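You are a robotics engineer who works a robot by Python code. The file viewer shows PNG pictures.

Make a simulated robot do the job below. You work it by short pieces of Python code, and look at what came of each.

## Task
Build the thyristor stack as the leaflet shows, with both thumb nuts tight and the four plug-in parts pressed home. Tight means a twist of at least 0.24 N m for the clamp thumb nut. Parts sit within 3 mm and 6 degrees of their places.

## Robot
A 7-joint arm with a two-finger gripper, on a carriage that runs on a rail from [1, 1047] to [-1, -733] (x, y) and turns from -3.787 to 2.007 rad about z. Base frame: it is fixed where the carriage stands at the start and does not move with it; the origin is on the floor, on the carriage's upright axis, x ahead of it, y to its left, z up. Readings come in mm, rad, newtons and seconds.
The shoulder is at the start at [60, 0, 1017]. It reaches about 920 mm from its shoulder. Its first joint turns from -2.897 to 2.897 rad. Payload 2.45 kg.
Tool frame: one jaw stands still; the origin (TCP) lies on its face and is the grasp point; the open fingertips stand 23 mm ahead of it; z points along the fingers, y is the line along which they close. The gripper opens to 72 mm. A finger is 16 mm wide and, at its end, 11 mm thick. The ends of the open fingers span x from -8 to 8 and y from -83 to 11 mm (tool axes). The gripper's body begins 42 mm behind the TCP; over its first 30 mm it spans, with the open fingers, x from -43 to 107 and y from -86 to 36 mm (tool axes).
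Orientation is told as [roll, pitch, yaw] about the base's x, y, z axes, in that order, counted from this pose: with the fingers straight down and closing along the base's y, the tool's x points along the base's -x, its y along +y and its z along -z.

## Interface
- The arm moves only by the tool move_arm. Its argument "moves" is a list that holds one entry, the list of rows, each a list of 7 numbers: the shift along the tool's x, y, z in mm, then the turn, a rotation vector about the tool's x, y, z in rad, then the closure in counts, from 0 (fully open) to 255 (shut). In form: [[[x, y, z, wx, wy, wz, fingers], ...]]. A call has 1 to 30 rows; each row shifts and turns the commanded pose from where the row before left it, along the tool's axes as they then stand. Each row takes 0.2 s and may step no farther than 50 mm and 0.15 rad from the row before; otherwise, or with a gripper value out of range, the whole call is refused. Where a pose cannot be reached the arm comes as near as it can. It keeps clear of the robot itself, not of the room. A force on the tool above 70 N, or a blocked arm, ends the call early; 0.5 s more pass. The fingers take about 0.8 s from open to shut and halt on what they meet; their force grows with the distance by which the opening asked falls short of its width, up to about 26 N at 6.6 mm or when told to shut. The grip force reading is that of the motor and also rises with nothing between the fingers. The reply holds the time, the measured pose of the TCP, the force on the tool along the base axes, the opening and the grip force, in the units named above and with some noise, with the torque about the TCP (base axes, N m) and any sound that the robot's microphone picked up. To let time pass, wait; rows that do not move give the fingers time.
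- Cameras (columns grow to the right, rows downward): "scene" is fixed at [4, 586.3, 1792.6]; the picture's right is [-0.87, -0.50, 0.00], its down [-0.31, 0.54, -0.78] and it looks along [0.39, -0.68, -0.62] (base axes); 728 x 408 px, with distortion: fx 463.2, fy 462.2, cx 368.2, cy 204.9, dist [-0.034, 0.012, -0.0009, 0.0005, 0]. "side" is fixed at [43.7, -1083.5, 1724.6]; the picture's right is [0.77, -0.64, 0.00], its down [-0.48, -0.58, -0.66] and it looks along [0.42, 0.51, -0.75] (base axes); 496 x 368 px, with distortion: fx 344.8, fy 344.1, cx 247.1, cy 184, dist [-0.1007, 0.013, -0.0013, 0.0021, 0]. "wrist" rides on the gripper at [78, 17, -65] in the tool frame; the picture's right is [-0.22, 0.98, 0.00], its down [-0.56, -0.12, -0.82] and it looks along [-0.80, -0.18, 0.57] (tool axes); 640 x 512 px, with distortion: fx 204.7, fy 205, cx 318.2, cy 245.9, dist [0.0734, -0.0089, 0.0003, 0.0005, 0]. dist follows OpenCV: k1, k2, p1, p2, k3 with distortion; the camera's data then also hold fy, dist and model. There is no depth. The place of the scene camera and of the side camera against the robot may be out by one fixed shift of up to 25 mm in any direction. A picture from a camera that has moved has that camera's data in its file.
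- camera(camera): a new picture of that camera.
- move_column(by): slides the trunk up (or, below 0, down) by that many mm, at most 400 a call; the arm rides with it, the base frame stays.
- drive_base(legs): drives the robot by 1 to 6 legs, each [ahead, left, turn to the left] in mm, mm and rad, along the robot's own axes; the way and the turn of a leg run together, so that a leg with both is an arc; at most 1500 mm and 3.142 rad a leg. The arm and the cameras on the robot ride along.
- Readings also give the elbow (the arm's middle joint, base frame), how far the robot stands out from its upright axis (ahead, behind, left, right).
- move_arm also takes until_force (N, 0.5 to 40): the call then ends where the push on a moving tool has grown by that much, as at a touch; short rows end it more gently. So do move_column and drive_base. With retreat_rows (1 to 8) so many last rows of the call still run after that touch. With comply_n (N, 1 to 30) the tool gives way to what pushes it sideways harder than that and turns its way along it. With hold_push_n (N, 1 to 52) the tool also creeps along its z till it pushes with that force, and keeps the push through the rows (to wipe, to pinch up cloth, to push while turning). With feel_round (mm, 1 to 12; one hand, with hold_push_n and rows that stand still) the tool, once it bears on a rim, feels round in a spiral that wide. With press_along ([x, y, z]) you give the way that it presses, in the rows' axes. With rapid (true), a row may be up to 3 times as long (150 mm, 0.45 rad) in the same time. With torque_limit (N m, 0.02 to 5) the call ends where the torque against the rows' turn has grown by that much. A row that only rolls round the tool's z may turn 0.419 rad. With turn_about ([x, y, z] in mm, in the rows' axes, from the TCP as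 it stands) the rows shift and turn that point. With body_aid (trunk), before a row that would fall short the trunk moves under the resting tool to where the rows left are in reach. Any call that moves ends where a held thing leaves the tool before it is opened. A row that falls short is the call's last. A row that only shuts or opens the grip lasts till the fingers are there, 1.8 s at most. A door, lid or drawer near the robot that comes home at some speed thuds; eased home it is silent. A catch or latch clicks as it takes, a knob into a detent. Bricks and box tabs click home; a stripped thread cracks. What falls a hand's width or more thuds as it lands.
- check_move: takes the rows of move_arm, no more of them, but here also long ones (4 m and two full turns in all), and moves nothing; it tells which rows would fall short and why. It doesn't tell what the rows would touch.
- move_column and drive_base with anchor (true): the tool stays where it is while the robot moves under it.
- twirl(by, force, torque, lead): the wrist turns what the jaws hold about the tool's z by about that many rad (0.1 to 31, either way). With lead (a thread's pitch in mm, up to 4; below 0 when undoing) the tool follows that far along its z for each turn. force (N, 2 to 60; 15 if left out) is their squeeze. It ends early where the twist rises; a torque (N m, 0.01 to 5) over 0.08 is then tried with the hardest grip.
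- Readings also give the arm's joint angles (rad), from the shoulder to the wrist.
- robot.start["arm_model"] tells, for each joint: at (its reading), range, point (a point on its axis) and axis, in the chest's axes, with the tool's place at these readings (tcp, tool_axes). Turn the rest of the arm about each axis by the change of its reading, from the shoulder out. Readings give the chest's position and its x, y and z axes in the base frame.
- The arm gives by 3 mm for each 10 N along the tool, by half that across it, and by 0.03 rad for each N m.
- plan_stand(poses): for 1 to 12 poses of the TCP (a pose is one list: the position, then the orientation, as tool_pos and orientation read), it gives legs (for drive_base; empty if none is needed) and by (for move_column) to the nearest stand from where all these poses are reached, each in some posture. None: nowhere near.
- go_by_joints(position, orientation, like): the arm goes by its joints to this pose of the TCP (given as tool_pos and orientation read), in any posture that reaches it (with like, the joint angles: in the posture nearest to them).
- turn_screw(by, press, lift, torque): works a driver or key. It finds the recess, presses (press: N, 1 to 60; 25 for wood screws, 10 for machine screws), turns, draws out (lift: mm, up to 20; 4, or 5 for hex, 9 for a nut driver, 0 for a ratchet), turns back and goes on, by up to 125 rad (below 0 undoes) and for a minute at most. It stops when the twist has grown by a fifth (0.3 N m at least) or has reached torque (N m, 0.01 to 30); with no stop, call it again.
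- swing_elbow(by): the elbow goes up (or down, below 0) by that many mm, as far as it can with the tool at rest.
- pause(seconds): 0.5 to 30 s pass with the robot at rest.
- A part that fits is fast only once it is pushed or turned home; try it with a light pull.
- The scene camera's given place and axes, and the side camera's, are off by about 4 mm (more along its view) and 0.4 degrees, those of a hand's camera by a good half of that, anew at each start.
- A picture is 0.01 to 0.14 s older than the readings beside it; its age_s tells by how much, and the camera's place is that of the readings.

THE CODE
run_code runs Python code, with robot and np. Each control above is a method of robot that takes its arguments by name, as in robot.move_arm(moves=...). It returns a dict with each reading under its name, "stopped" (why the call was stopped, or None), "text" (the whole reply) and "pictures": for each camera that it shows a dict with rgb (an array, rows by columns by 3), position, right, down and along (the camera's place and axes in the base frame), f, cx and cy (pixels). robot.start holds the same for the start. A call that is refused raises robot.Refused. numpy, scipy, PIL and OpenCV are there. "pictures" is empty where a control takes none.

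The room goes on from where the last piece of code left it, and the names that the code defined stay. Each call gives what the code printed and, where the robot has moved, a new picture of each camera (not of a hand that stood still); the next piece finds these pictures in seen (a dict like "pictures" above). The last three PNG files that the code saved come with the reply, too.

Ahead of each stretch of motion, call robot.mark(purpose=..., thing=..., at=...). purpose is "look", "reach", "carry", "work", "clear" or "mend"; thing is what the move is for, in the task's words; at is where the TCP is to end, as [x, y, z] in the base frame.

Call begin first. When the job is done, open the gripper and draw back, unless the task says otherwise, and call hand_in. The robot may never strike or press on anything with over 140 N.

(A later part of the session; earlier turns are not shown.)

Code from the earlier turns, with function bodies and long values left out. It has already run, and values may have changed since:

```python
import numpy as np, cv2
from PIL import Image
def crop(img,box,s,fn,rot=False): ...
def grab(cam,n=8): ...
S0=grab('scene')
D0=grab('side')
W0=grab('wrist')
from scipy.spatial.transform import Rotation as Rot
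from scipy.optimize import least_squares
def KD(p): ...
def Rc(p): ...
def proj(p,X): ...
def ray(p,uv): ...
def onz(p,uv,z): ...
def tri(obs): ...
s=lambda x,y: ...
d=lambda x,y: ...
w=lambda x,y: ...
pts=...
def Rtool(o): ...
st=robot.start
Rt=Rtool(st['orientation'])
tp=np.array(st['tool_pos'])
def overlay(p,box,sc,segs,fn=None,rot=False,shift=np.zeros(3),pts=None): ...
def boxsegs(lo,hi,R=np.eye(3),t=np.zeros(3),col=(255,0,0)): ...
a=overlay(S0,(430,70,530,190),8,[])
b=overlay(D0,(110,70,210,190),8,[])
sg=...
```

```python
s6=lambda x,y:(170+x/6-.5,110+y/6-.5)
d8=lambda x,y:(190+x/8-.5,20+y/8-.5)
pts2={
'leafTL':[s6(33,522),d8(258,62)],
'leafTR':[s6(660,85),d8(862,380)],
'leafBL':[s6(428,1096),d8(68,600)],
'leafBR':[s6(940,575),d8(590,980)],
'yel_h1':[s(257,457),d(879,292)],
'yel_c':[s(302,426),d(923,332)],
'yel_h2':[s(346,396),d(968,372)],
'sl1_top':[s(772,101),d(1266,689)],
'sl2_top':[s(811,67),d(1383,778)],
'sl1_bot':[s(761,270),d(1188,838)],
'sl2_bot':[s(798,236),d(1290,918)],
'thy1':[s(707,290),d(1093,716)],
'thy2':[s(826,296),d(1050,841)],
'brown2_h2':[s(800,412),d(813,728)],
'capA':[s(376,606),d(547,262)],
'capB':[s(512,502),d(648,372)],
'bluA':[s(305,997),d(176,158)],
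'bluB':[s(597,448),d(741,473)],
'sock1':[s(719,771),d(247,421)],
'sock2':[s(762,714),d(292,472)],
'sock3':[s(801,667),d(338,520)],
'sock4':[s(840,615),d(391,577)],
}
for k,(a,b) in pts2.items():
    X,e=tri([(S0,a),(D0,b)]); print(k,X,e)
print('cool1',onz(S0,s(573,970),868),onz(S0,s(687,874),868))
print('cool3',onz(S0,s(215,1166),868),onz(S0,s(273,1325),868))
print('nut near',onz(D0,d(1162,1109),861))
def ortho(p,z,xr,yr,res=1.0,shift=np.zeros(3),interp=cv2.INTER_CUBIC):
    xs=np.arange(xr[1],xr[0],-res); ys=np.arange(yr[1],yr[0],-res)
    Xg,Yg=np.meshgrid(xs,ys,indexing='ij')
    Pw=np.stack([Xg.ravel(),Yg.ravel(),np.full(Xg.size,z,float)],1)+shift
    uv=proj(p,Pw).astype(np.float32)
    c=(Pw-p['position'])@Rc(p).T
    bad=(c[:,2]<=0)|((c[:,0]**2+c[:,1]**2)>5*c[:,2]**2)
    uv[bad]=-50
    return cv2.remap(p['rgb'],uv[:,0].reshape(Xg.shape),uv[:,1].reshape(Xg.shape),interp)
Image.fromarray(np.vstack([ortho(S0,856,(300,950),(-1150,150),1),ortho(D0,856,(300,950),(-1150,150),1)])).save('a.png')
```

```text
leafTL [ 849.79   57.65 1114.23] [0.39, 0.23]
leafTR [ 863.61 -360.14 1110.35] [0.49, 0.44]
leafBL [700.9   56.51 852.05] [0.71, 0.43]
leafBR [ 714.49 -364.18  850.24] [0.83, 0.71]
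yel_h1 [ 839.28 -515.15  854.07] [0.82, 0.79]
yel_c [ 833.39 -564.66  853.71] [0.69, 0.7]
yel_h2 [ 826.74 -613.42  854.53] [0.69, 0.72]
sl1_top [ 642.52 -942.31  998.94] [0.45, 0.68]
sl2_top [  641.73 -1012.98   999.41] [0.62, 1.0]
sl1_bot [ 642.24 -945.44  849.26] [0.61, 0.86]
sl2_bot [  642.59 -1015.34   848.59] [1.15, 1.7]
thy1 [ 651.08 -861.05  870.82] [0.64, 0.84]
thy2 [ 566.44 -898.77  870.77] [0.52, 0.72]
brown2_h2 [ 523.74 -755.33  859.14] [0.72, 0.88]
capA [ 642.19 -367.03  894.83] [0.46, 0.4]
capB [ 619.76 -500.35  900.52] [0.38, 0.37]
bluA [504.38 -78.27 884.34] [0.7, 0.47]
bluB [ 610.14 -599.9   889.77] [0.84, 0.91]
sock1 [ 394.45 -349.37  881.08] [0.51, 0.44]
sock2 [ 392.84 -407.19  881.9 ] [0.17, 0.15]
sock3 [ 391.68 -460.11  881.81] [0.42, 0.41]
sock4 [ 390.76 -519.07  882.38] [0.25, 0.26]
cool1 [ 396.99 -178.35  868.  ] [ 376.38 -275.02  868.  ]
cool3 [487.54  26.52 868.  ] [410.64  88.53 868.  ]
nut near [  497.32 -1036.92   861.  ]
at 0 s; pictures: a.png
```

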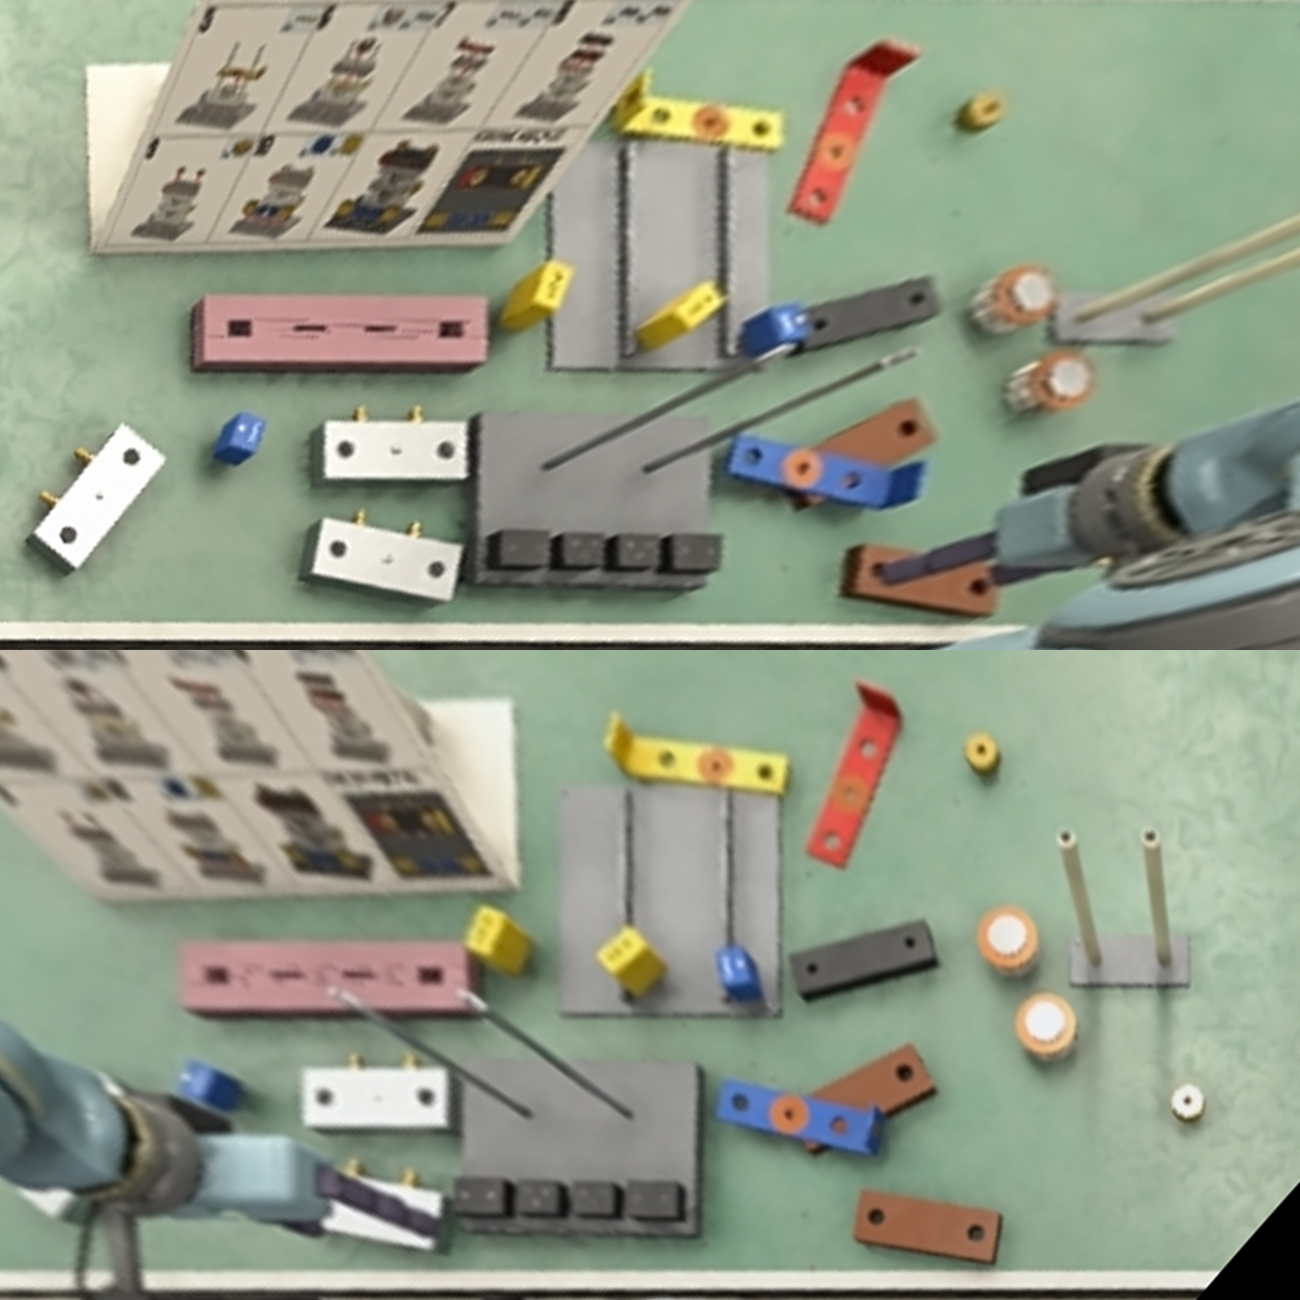

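```python
r=robot.camera(camera='wrist'); print(r.keys(), r['text'])
# nominal camera in tool frame from the start picture
Rct=Rc(W0)@Rt   # rows: right, down, along in tool axes
cpt=Rt.T@(W0['position']-tp)
print(Rct,cpt)
mask=np.ones((512,640),np.uint8)
for poly in ([(8,472),(50,385),(90,333),(250,313),(385,303),(407,318),(442,440),(442,512),(193,512),(193,478)],[(106,329),(148,253),(183,206),(214,225),(174,327)],[(314,186),(344,186),(358,312),(316,312)]):
    cv2.fillPoly(mask,[np.array(poly,np.int32)],0)
def wcam(pos,R):
    M=Rct@R.T
    return dict(W0,position=np.array(pos)+R@cpt,right=M[0],down=M[1],along=M[2])
LBL=np.array([700.9,56.5,852]);LBR=np.array([714.5,-364.2,850.2]);LTL=np.array([849.8,57.7,1114.2]);LTR=np.array([863.6,-360.1,1110.4])
Lu=(LBR-LBL+LTR-LTL)/2; Lv=(LTL-LBL+LTR-LBR)/2
Ln=np.cross(Lu,Lv); Ln/=np.linalg.norm(Ln); print(Ln)
G=[];Wt=[]
for col in range(4):
  for row in range(3):
    wt={(2,0):1,(3,0):3,(0,1):.6,(1,1):3,(2,1):2,(3,1):1.5,(0,2):.5,(1,2):1.5,(2,2):2.5,(3,2):3}.get((col,row),.1)
    for a in (.25,.5,.75):
      for b in (.2,.5,.85):
        G.append((0.02+0.96*(col+a)/4,0.02+0.85*(2-row+b)/3)); Wt.append(wt)
G=np.array(G);Wt=np.array(Wt); GP=LBL+G[:,:1]*Lu+G[:,1:]*Lv
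def score(x):
    R=Rtool(x[3:]); p=wcam(x[:3],R)
    c=(GP-p['position'])@Rc(p).T
    uv=proj(p,GP); du=proj(p,GP+Lu/420)-uv; dv=proj(p,GP+Lv/300)-uv
    J=np.stack([du,dv],2); sv=np.linalg.svd(J,compute_uv=False)
    ok=(c[:,2]>0)&((c[:,0]**2+c[:,1]**2)<3.2*c[:,2]**2)&(uv[:,0]>2)&(uv[:,0]<637)&(uv[:,1]>2)&(uv[:,1]<509)
    ii=np.clip(uv,0,[639,511]).astype(int); ok&=mask[ii[:,1],ii[:,0]]>0
    q=np.minimum(np.sqrt(sv[:,1]*np.sqrt(sv[:,0]*sv[:,1])),1.6)
    hand=np.array([(0,5,23),(0,-80,23),(-43,0,-42),(-25,-86,-42),(-25,26,-42),(107,17,-65),(-50,0,-180),(50,0,-180)])@R.T+x[:3]
    cl=((hand-LBL)@Ln).min(); 
    pen=max(0,55-cl)*.05+max(0,985-hand[:,2].min())*.05
    wc=x[:3]-181*R[:,2]; pen+=max(0,np.linalg.norm(wc-[60,0,1017])-700)*.05
    return (Wt*np.where(ok,q,-1)).sum()/Wt.sum()-pen-0.05*np.linalg.norm(Rot.from_matrix(R@Rt.T).as_rotvec()),ok.mean(),q[ok].mean() if ok.any() else 0
from scipy.optimize import differential_evolution
res=differential_evolution(lambda x:-score(x)[0],[(500,760),(-420,50),(980,1300),(-.9,.9),(-1.2,.3),(-1.3,1.3)],seed=1,maxiter=60,popsize=15,polish=False)
print(res.x,score(res.x), score(np.r_[tp,0,0,0]))
```

```text
dict_keys(['stopped', 'text', 'taken', 'pictures']) taken
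[[-0.22  0.98 -0.  ]
 [-0.56 -0.13 -0.82]
 [-0.8  -0.18  0.57]] [ 77.93  19.67 -65.92]
[-0.87 -0.03  0.5 ]
[ 720.92 -273.27 1038.29   -0.11   -0.29    0.28] (np.float64(1.1110555909172077), np.float64(0.8148148148148148), np.float64(1.2172181126350203)) (np.float64(0.2689309515342766), np.float64(0.9444444444444444), np.float64(0.4404486898920111))
at 0 s; pictures: none, as the robot has not moved
```

```python
for i in range(5):
    p=robot.camera(camera='wrist')['pictures']['wrist']; print(p['position'],np.array2string(p['right'],precision=4),np.array2string(p['along'],precision=4))
for i in range(3):
    r=robot.pause(seconds=0.5); print(r['time'],r['tool_pos'],r['orientation'],r['contact_force'],r['torque'],r['robot x, y, heading'],r['chest position'],r['joint angles'])
print(r['text'])
```

```text
[ 214.2 -406.1 1168.6] [0.2197 0.9755 0.0008] [ 0.7996 -0.1795 -0.5731]
[ 214.2 -406.1 1168.6] [0.2197 0.9755 0.0008] [ 0.7996 -0.1795 -0.5731]
[ 214.2 -406.1 1168.6] [0.2197 0.9755 0.0008] [ 0.7996 -0.1795 -0.5731]
[ 214.2 -406.1 1168.6] [0.2197 0.9755 0.0008] [ 0.7996 -0.1795 -0.5731]
[ 214.2 -406.1 1168.6] [0.2197 0.9755 0.0008] [ 0.7996 -0.1795 -0.5731]
0.5 [292.0, -425.7, 1102.4] [0.001, 0.002, 0.0] [0.2, 0.0, -0.3] [0.0, 0.06, 0.02] [1.0, 2.2, -0.002] [-0.1, 1.4, 1016.4] [1.108, 0.346, 0.052, 1.66, -0.398, 1.342, -1.428]
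1.0 [292.0, -425.7, 1102.5] [0.001, 0.002, 0.0] [-0.2, 0.5, 1.4] [0.01, -0.03, 0.01] [1.0, 2.2, -0.002] [-0.1, 1.4, 1016.4] [1.108, 0.346, 0.052, 1.66, -0.398, 1.342, -1.428]
1.5 [292.0, -425.7, 1102.5] [0.001, 0.002, 0.0] [0.0, -0.2, 0.1] [0.02, 0.02, -0.04] [1.0, 2.2, -0.002] [-0.1, 1.4, 1016.4] [1.108, 0.346, 0.052, 1.66, -0.398, 1.342, -1.428]
time: 1.5
tool_pos: [292.0, -425.7, 1102.5]
orientation: [0.001, 0.002, 0.0]
contact_force: [0.0, -0.2, 0.1]
mean force: [0.09, -0.42, 0.3]
torque: [0.02, 0.02, -0.04]
opening: 71.9
grasp_force: 0.0
joint angles: [1.108, 0.346, 0.052, 1.66, -0.398, 1.342, -1.428]
elbow: [140.4, -154.5, 1389.8]
trunk travel left (down, up): [-500.0, 90.0]
robot x, y, heading: [1.0, 2.2, -0.002]
stands out: [353.0, 228.0, 1257.0, 943.0]
chest position: [-0.1, 1.4, 1016.4]
chest axes: [[1.0, 0.0, 0.0], [0.0, 1.0, 0.0], [0.0, 0.0, 1.0]]
at 2 s; pictures: scene, wrist, side
```

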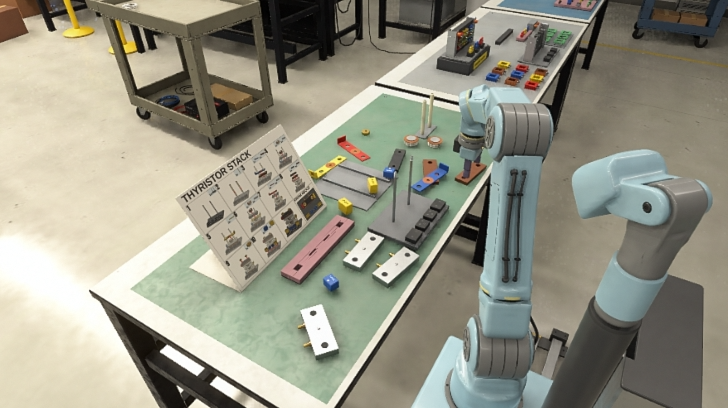

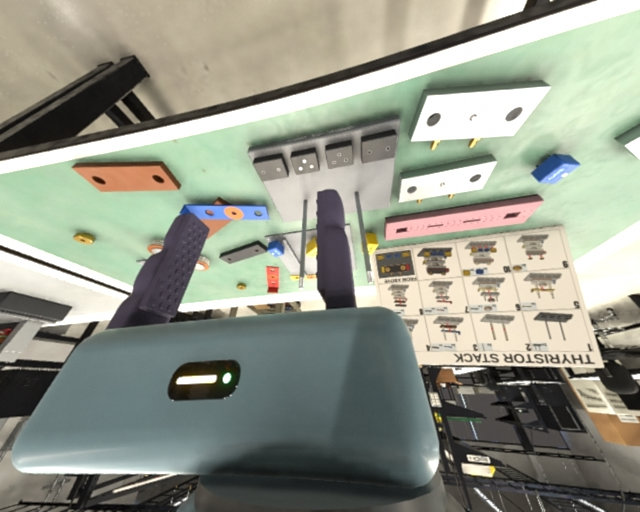

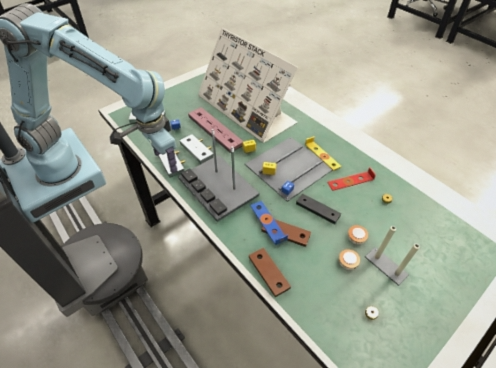

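```python
from scipy.spatial.transform import Slerp
def rectify(p,W=1260,H=900,u=(0,1),v=(0,1),corners=None):
    BL,U,V=corners if corners else (LBL,Lu,Lv)
    a,b=np.meshgrid(np.linspace(u[0],u[1],W),np.linspace(v[1],v[0],H))
    X=BL+a.ravel()[:,None]*U+b.ravel()[:,None]*V
    uv=proj(p,X).astype(np.float32); c=(X-p['position'])@Rc(p).T
    uv[(c[:,2]<=0)|((c[:,0]**2+c[:,1]**2)>5*c[:,2]**2)]=-50
    return cv2.remap(p['rgb'],uv[:,0].reshape(H,W),uv[:,1].reshape(H,W),cv2.INTER_LANCZOS4),uv.reshape(H,W,2)
tex,_=rectify(S0,630,450)
def preview(x):
    p=wcam(x[:3],Rtool(x[3:])); p['rgb']=np.repeat(mask[:,:,None]*255,3,2).astype(np.uint8)
    m,uv=rectify(p,630,450); return (tex*(0.3+0.7*(m>128))).astype(np.uint8)
cands=[res.x]
for sd in (2,3,4):
    rr=differential_evolution(lambda x:-score(x)[0]-1.5*score(x)[1],[(500,760),(-420,50),(980,1300),(-.9,.9),(-1.2,.3),(-1.3,1.3)],seed=sd,maxiter=50,popsize=12,polish=False)
    cands.append(rr.x); print(rr.x,score(rr.x))
ims=[preview(x) for x in cands]
Image.fromarray(np.vstack([np.hstack(ims[:2]),np.hstack(ims[2:])])).save('a.png')
```

```text
[ 707.4  -288.3  1033.48    0.03   -0.41    0.34] (np.float64(1.0575542408506255), np.float64(0.9814814814814815), np.float64(1.0176493608211707))
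[ 709.27 -232.61 1042.54   -0.02   -0.32    0.31] (np.float64(1.0411446305801157), np.float64(0.9537037037037037), np.float64(1.1126538934976011))
[ 707.44 -218.97 1055.4    -0.04   -0.16    0.19] (np.float64(0.99882494854834), np.float64(0.9629629629629629), np.float64(1.1060418756057087))
at 2 s; pictures: a.png
```

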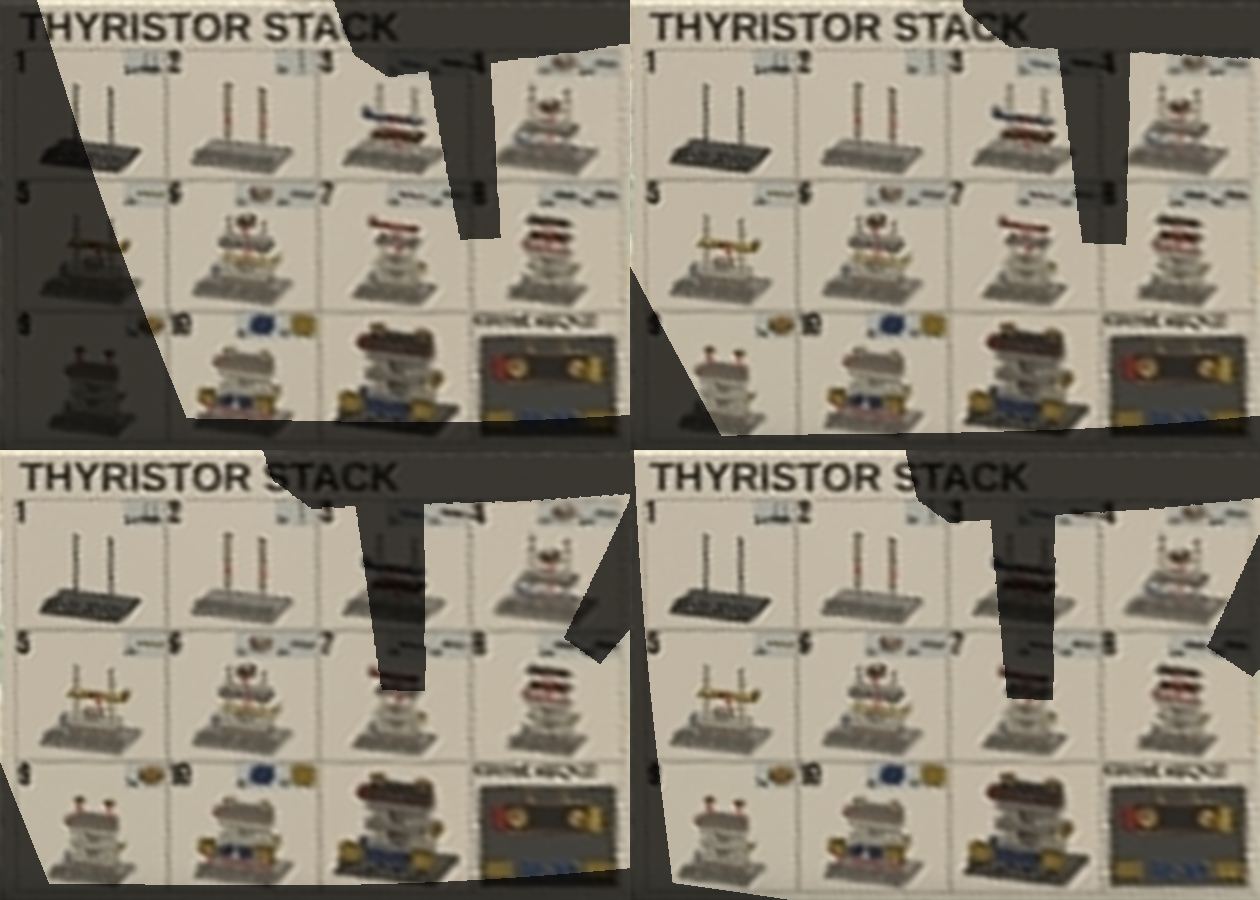

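```python
Xs={k:tri([(S0,a),(D0,b)])[0] for k,(a,b,c) in pts.items()}
f=lambda x:np.concatenate([proj(W0,Xs[k]+x)[0]-pts[k][2] for k in pts])
o=least_squares(f,np.zeros(3)); print('shift',o.x,np.sqrt((o.fun**2).mean()))
class St: pass
C=St(); C.p=tp.copy(); C.R=Rt.copy(); C.g=0; C.last=None
def eul(R): return Rot.from_matrix(R@np.diag([-1.,1,-1])).as_euler('xyz')
def rows_from(poses,p0=None,R0=None):
    p=C.p.copy() if p0 is None else p0; R=C.R.copy() if R0 is None else R0; rows=[]
    for q,Q,g in poses:
        rows.append([float(v) for v in np.r_[R.T@(q-p),Rot.from_matrix(R.T@Q).as_rotvec()]]+[int(round(g))]); p,R=q,Q
    return rows
def plan(wps,vmax=42.,wmax=.125,blend=25.,endslow=True,p0=None,R0=None,g0=None):
    """wps: list of (pos,R,grip). returns poses sampled each row, corners rounded, eased"""
    P_=[C.p if p0 is None else p0]+[np.array(w_[0],float) for w_ in wps]; R_=[C.R if R0 is None else R0]; G_=[C.g if g0 is None else g0]
    for w_ in wps:
        R_.append(R_[-1] if w_[1] is None else w_[1]); G_.append(G_[-1] if len(w_)<3 or w_[2] is None else w_[2])
    L=[0]
    for i in range(1,len(P_)):
        L.append(L[-1]+max(np.linalg.norm(P_[i]-P_[i-1]),np.linalg.norm(Rot.from_matrix(R_[i-1].T@R_[i]).as_rotvec())*vmax/wmax,1e-3))
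    L=np.array(L); T=L[-1]; sl=Slerp(L,Rot.from_matrix(np.array(R_))); P_=np.array(P_)
    n=max(1,int(np.ceil(T/vmax+ (1.2 if T>8 else 0))))
    while True:
        v=np.ones(n)
        if n>=3: v[0]=.55; v[-1]=.35 if endslow else 1
        if n>=5 and endslow: v[-2]=.75
        if (v/v.sum()*T).max()<=vmax*1.08: break
        n+=1
    ss=np.cumsum(v)/v.sum()*T; out=[]
    for s_ in ss:
        b=min(blend,s_,T-s_); b=max(b,0); u=np.clip(s_+np.linspace(-b,b,9),0,T)
        q=np.array([np.interp(u,L,P_[:,k]).mean() for k in range(3)])
        out.append((q,sl(min(s_,T)).as_matrix(),float(np.interp(s_,L,G_))))
    return out
def show(r):
    C.last=r
    print('t',r['time'],'pos',r['tool_pos'],'ori',r['orientation'],'F',r['contact_force'],r.get('mean force',''),'T',r['torque'],'open',r['opening'],'gf',r['grasp_force'],'stop:',r['stopped'])
    known=('time','tool_pos','orientation','contact_force','mean force','torque','opening','grasp_force','joint angles','elbow','trunk travel','robot x','stands out','chest ')
    ex=[l for l in r['text'].split('\n') if not l.startswith(known)]
    if ex: print('   >>',ex)
def sync(r=None):
    r=r or C.last; C.p=np.array(r['tool_pos'],float); C.R=Rtool(r['orientation'])
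def run(poses,**kw):
    r=None
    for i in range(0,len(poses),30):
        ch=poses[i:i+30]
        r=robot.move_arm(moves=[rows_from(ch)],**kw)
        C.p,C.R,C.g=ch[-1][0].copy(),ch[-1][1].copy(),int(round(ch[-1][2]))
        show(r)
        if r['stopped']: sync(r); break
        print('   err',np.array(r['tool_pos'])-C.p,np.array2string(Rot.from_matrix(Rtool(r['orientation'])@C.R.T).as_rotvec(),precision=4),'q',r['joint angles'])
    return r
def go(wps,vmax=42.,wmax=.125,blend=25.,**kw): return run(plan(wps,vmax,wmax,blend),**kw)
def chk(poses):
    r=robot.check_move(moves=[rows_from(poses[:30])]); print(len(poses),r['text'])
RL=Rtool([0.03,-0.38,0.34])
ps=plan([((450,-380,1140),Rtool([0,-.12,.12])),((600,-325,1120),Rtool([.02,-.28,.25])),((703,-292,1035),RL)])
chk(ps)
```

```text
shift [ 6.29 -8.3  -5.42] 0.47879648122288865
13 every row is in reach
at 2 s; pictures: scene, wrist, side
```

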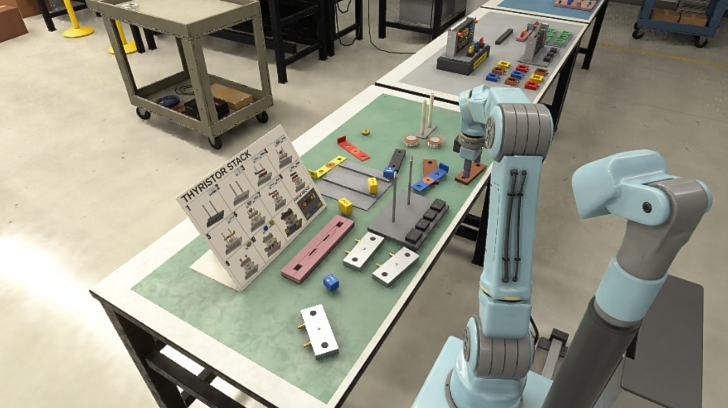

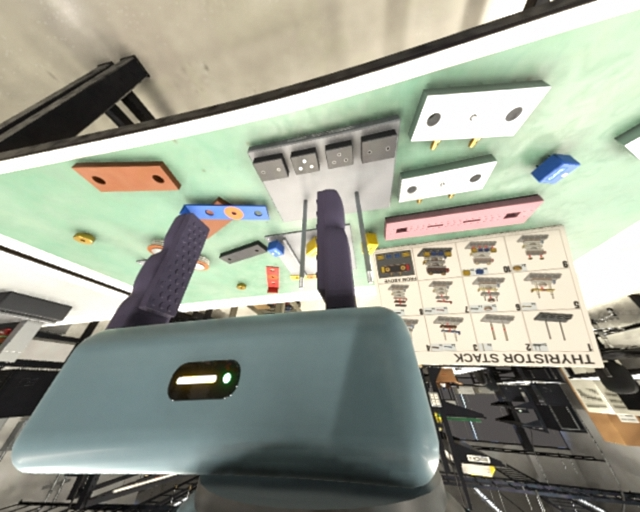

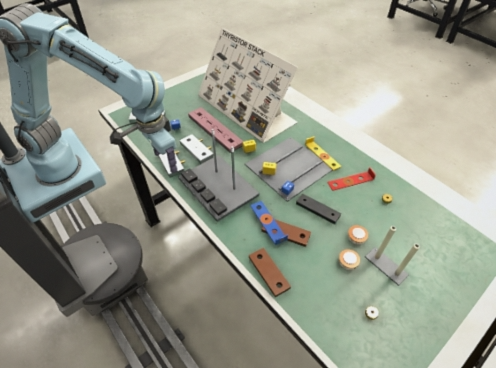

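```python
LOG=[]
def snap(name,n=4,fixed=True):
    e=dict(name=name,r={k:v for k,v in C.last.items() if k!='pictures'},w=grab('wrist',n))
    if fixed: e['s']=grab('scene',n); e['d']=grab('side',n)
    LOG.append(e); 
    r=C.last; R=Rtool(r['orientation'])
    print('cam in tool',R.T@(e['w']['position']-np.array(r['tool_pos'])),np.array2string(Rot.from_matrix((Rc(e['w'])@R).T@Rct).as_rotvec(),precision=4))
    return e
LOG.append(dict(name='start',r={k:v for k,v in st.items() if k!='pictures'},w=W0,s=S0,d=D0))
robot.mark(purpose='look',thing='leaflet',at=[708,-298,1031])
go([((450,-380,1140),Rtool([0,-.12,.12])),((600,-325,1120),Rtool([.02,-.28,.25])),((708,-298,1031),RL)])
e=snap('leaf',10); W1=e['w']
sh=np.array([6.3,-8.3,-5.4])
im,_=rectify(W1,1680,1200,corners=(LBL+sh,Lu,Lv)); Image.fromarray(im).save('a.png')
```

```text
t 4.6 pos [709.6, -297.1, 1031.6] ori [0.03, -0.38, 0.334] F [0.2, -0.4, 0.3]  T [0.02, 0.02, -0.02] open 71.9 gf 0.0 stop: None
   >> ["joints allow a turn about the tool's z of: [4.712, -1.92]"]
   err [1.6 0.9 0.6] [-0.     0.    -0.006] q [0.606, 0.93, 0.264, 0.864, -0.279, 1.321, -1.215]
cam in tool [ 78.59  16.48 -67.21] [-0.0015  0.0026 -0.0036]
at 5 s; pictures: scene, wrist, side, a.png
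```

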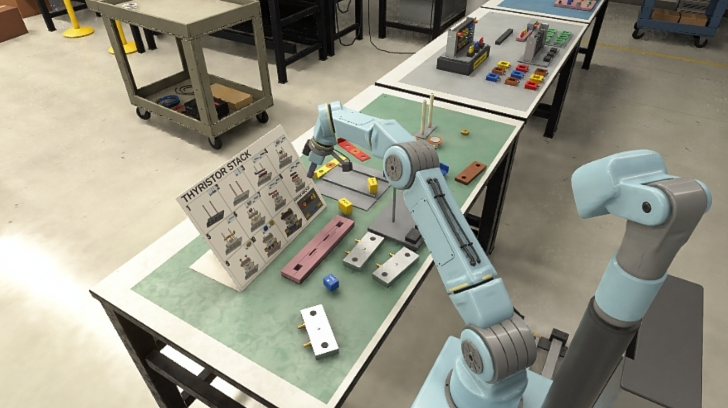

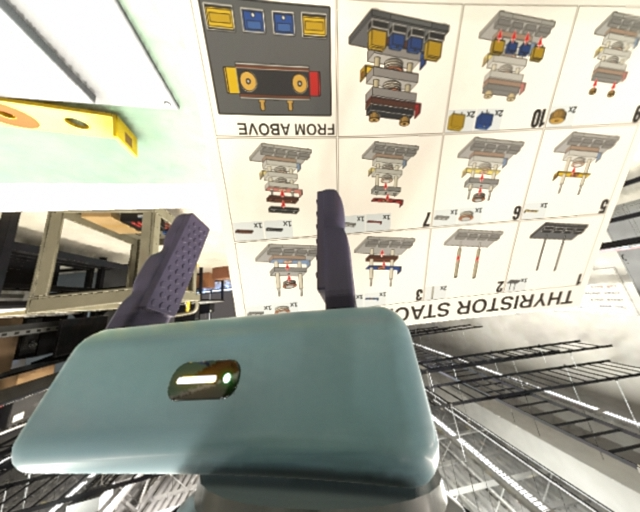

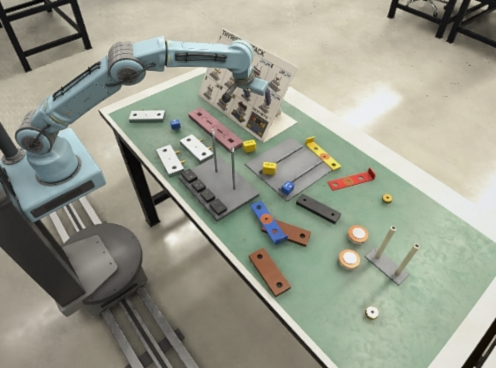

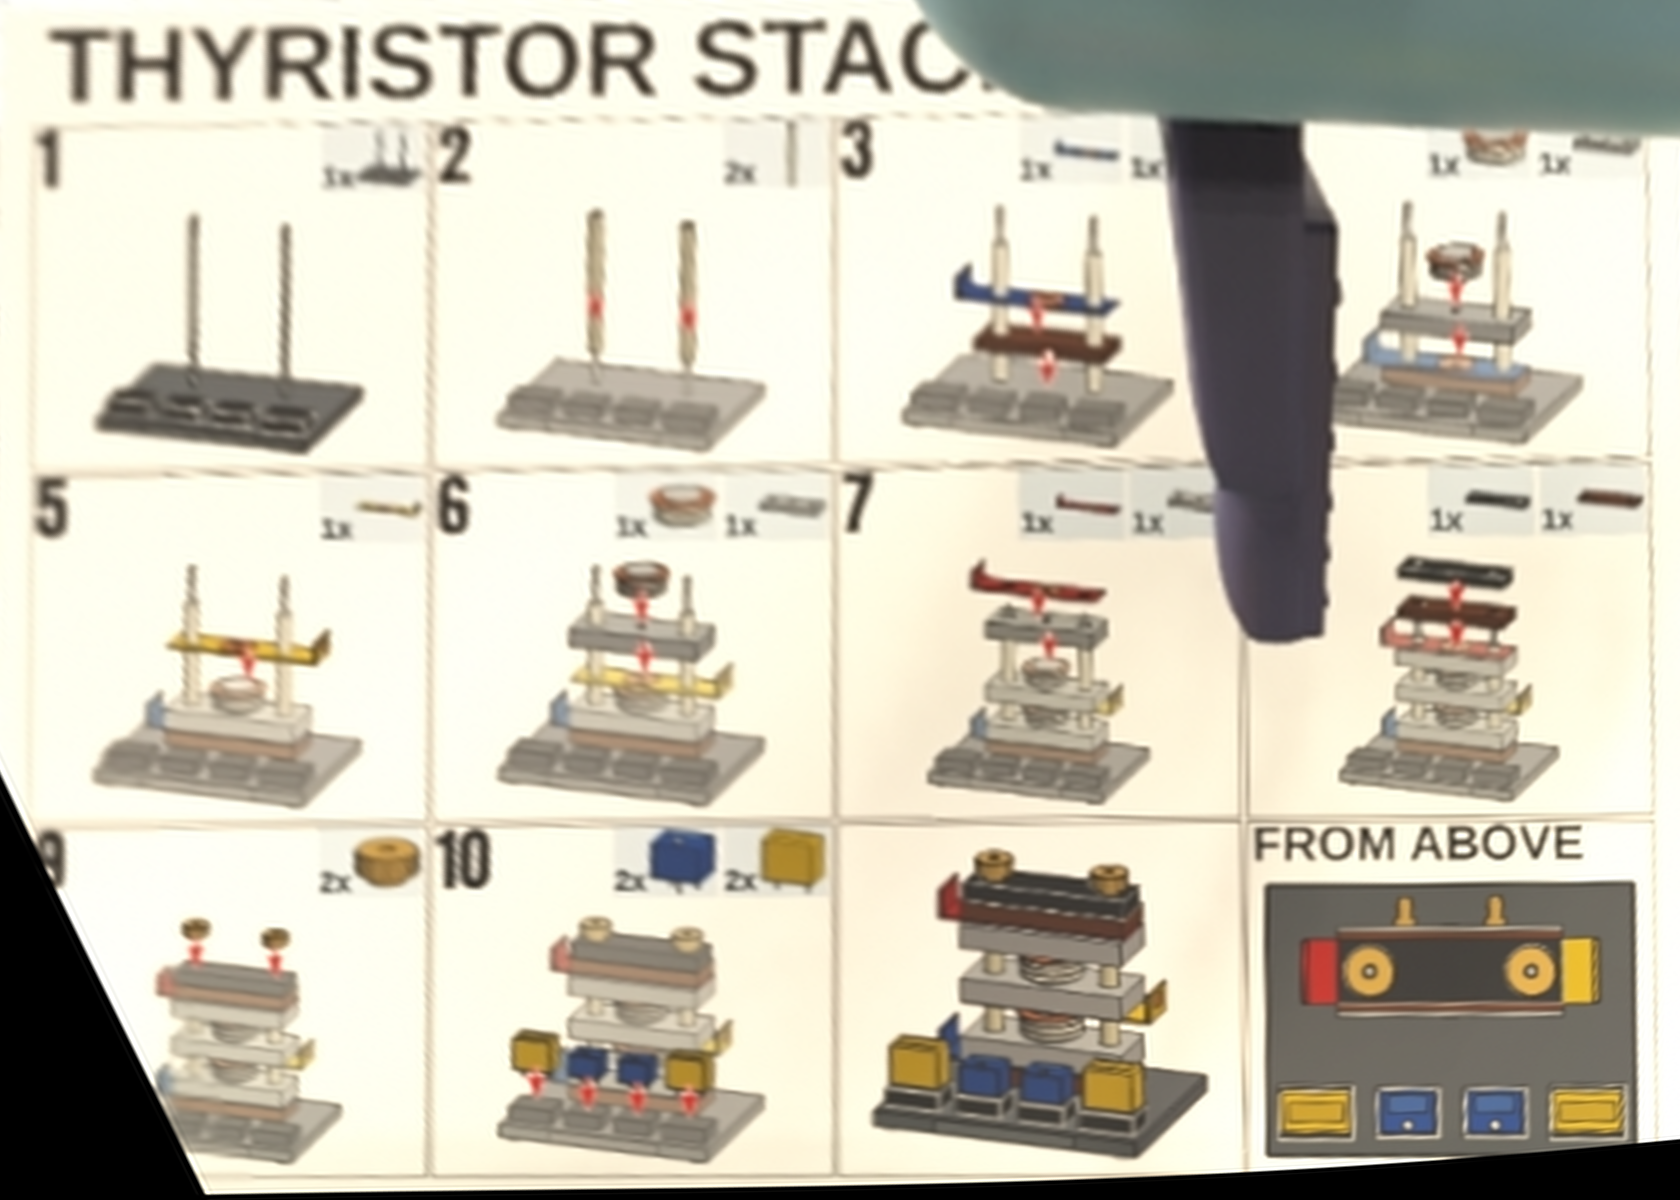

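```python
def panel(x0,y0,x1,y1,sc):
    im,_=rectify(W1,int((x1-x0)*sc),int((y1-y0)*sc),(x0/1680,x1/1680),(1-y1/1200,1-y0/1200),corners=(LBL+sh,Lu,Lv)); return im
Image.fromarray(np.hstack([panel(1320,110,1660,460,2.3),panel(480,470,820,820,2.3)])).save('a.png')
Image.fromarray(panel(840,820,1660,1170,2.2)).save('b.png')
Image.fromarray(np.hstack([panel(880,470,1220,820,2.3),panel(1300,470,1640,820,2.3)])).save('c.png')
```

```text
at 5 s; pictures: a.png, b.png, c.png
```

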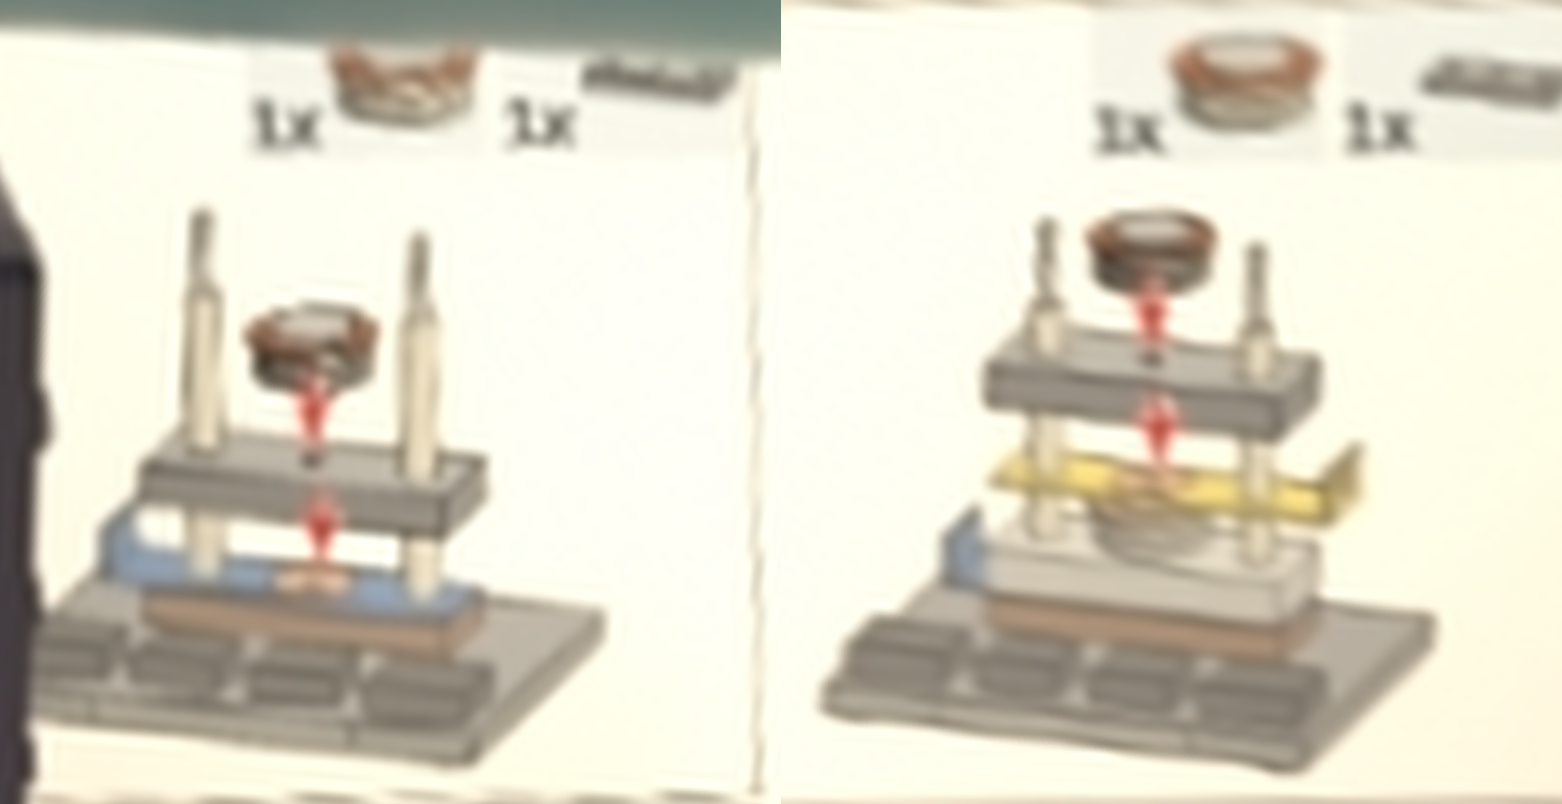

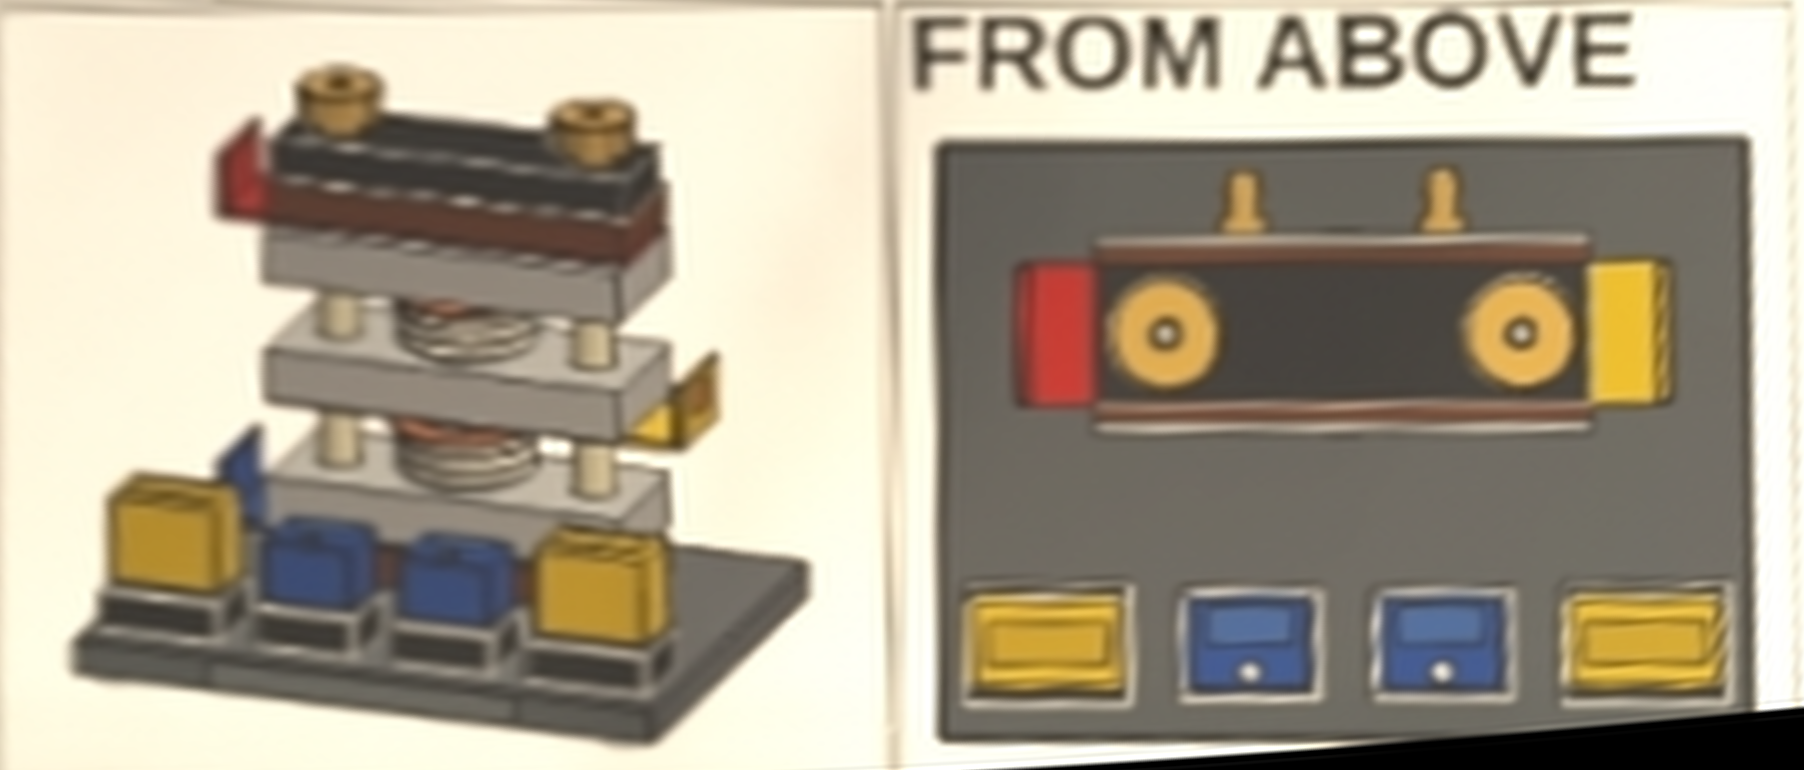

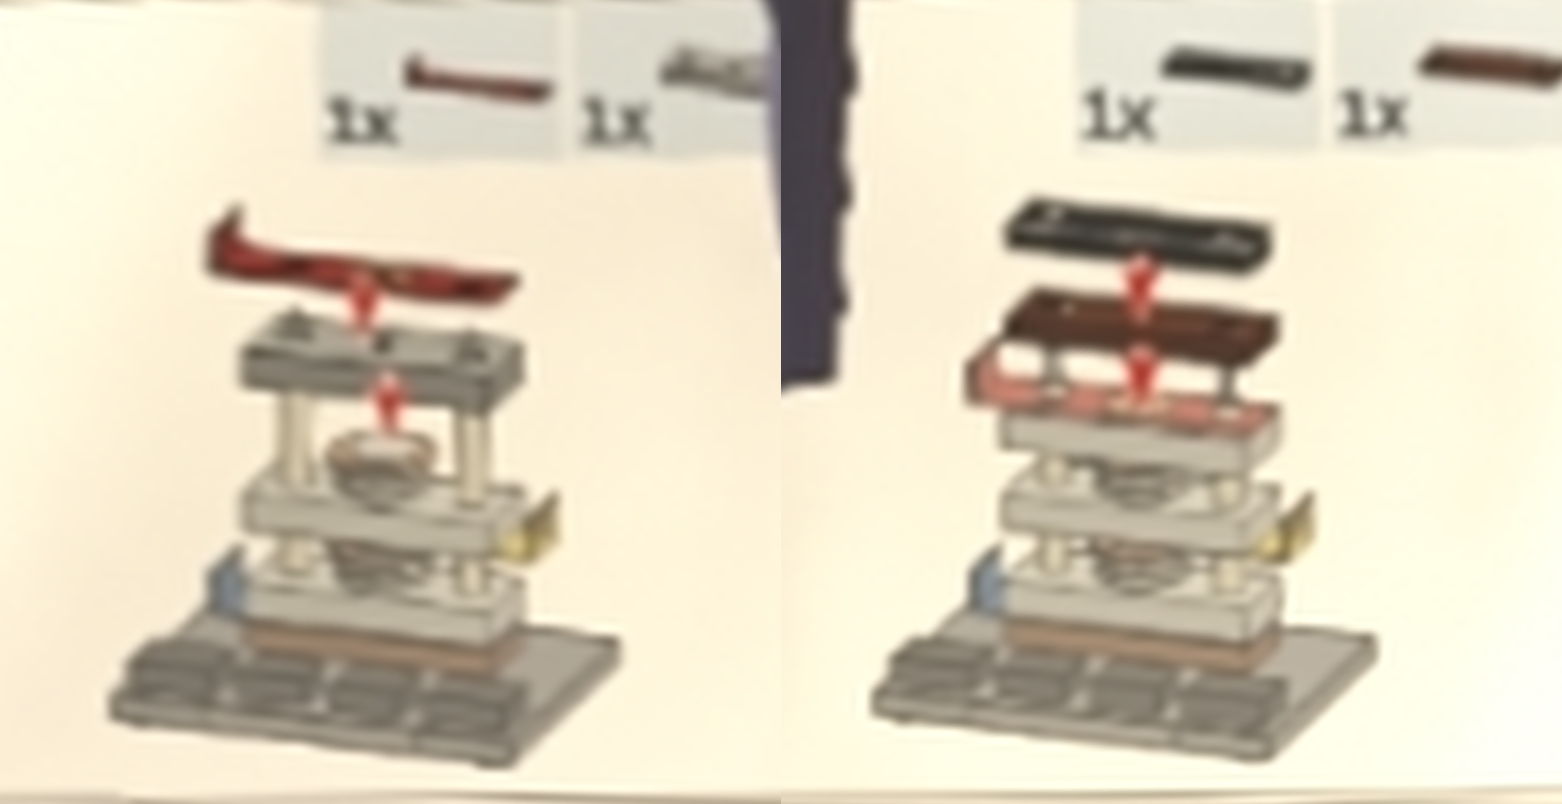

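```python
crop(W1['rgb'],(0,0,220,200),6,'a.png',True)
a=overlay(e['s'],(290,90,400,200),8,[]); b=overlay(e['d'],(180,25,290,135),8,[])
Image.fromarray(np.hstack([a,b])).save('b.png')
a=overlay(S0,(295,125,375,195),11,[]); b=overlay(D0,(295,125,385,202),10,[])
Image.fromarray(np.hstack([a,b])).save('c.png')
```

```text
at 5 s; pictures: a.png, b.png, c.png
```

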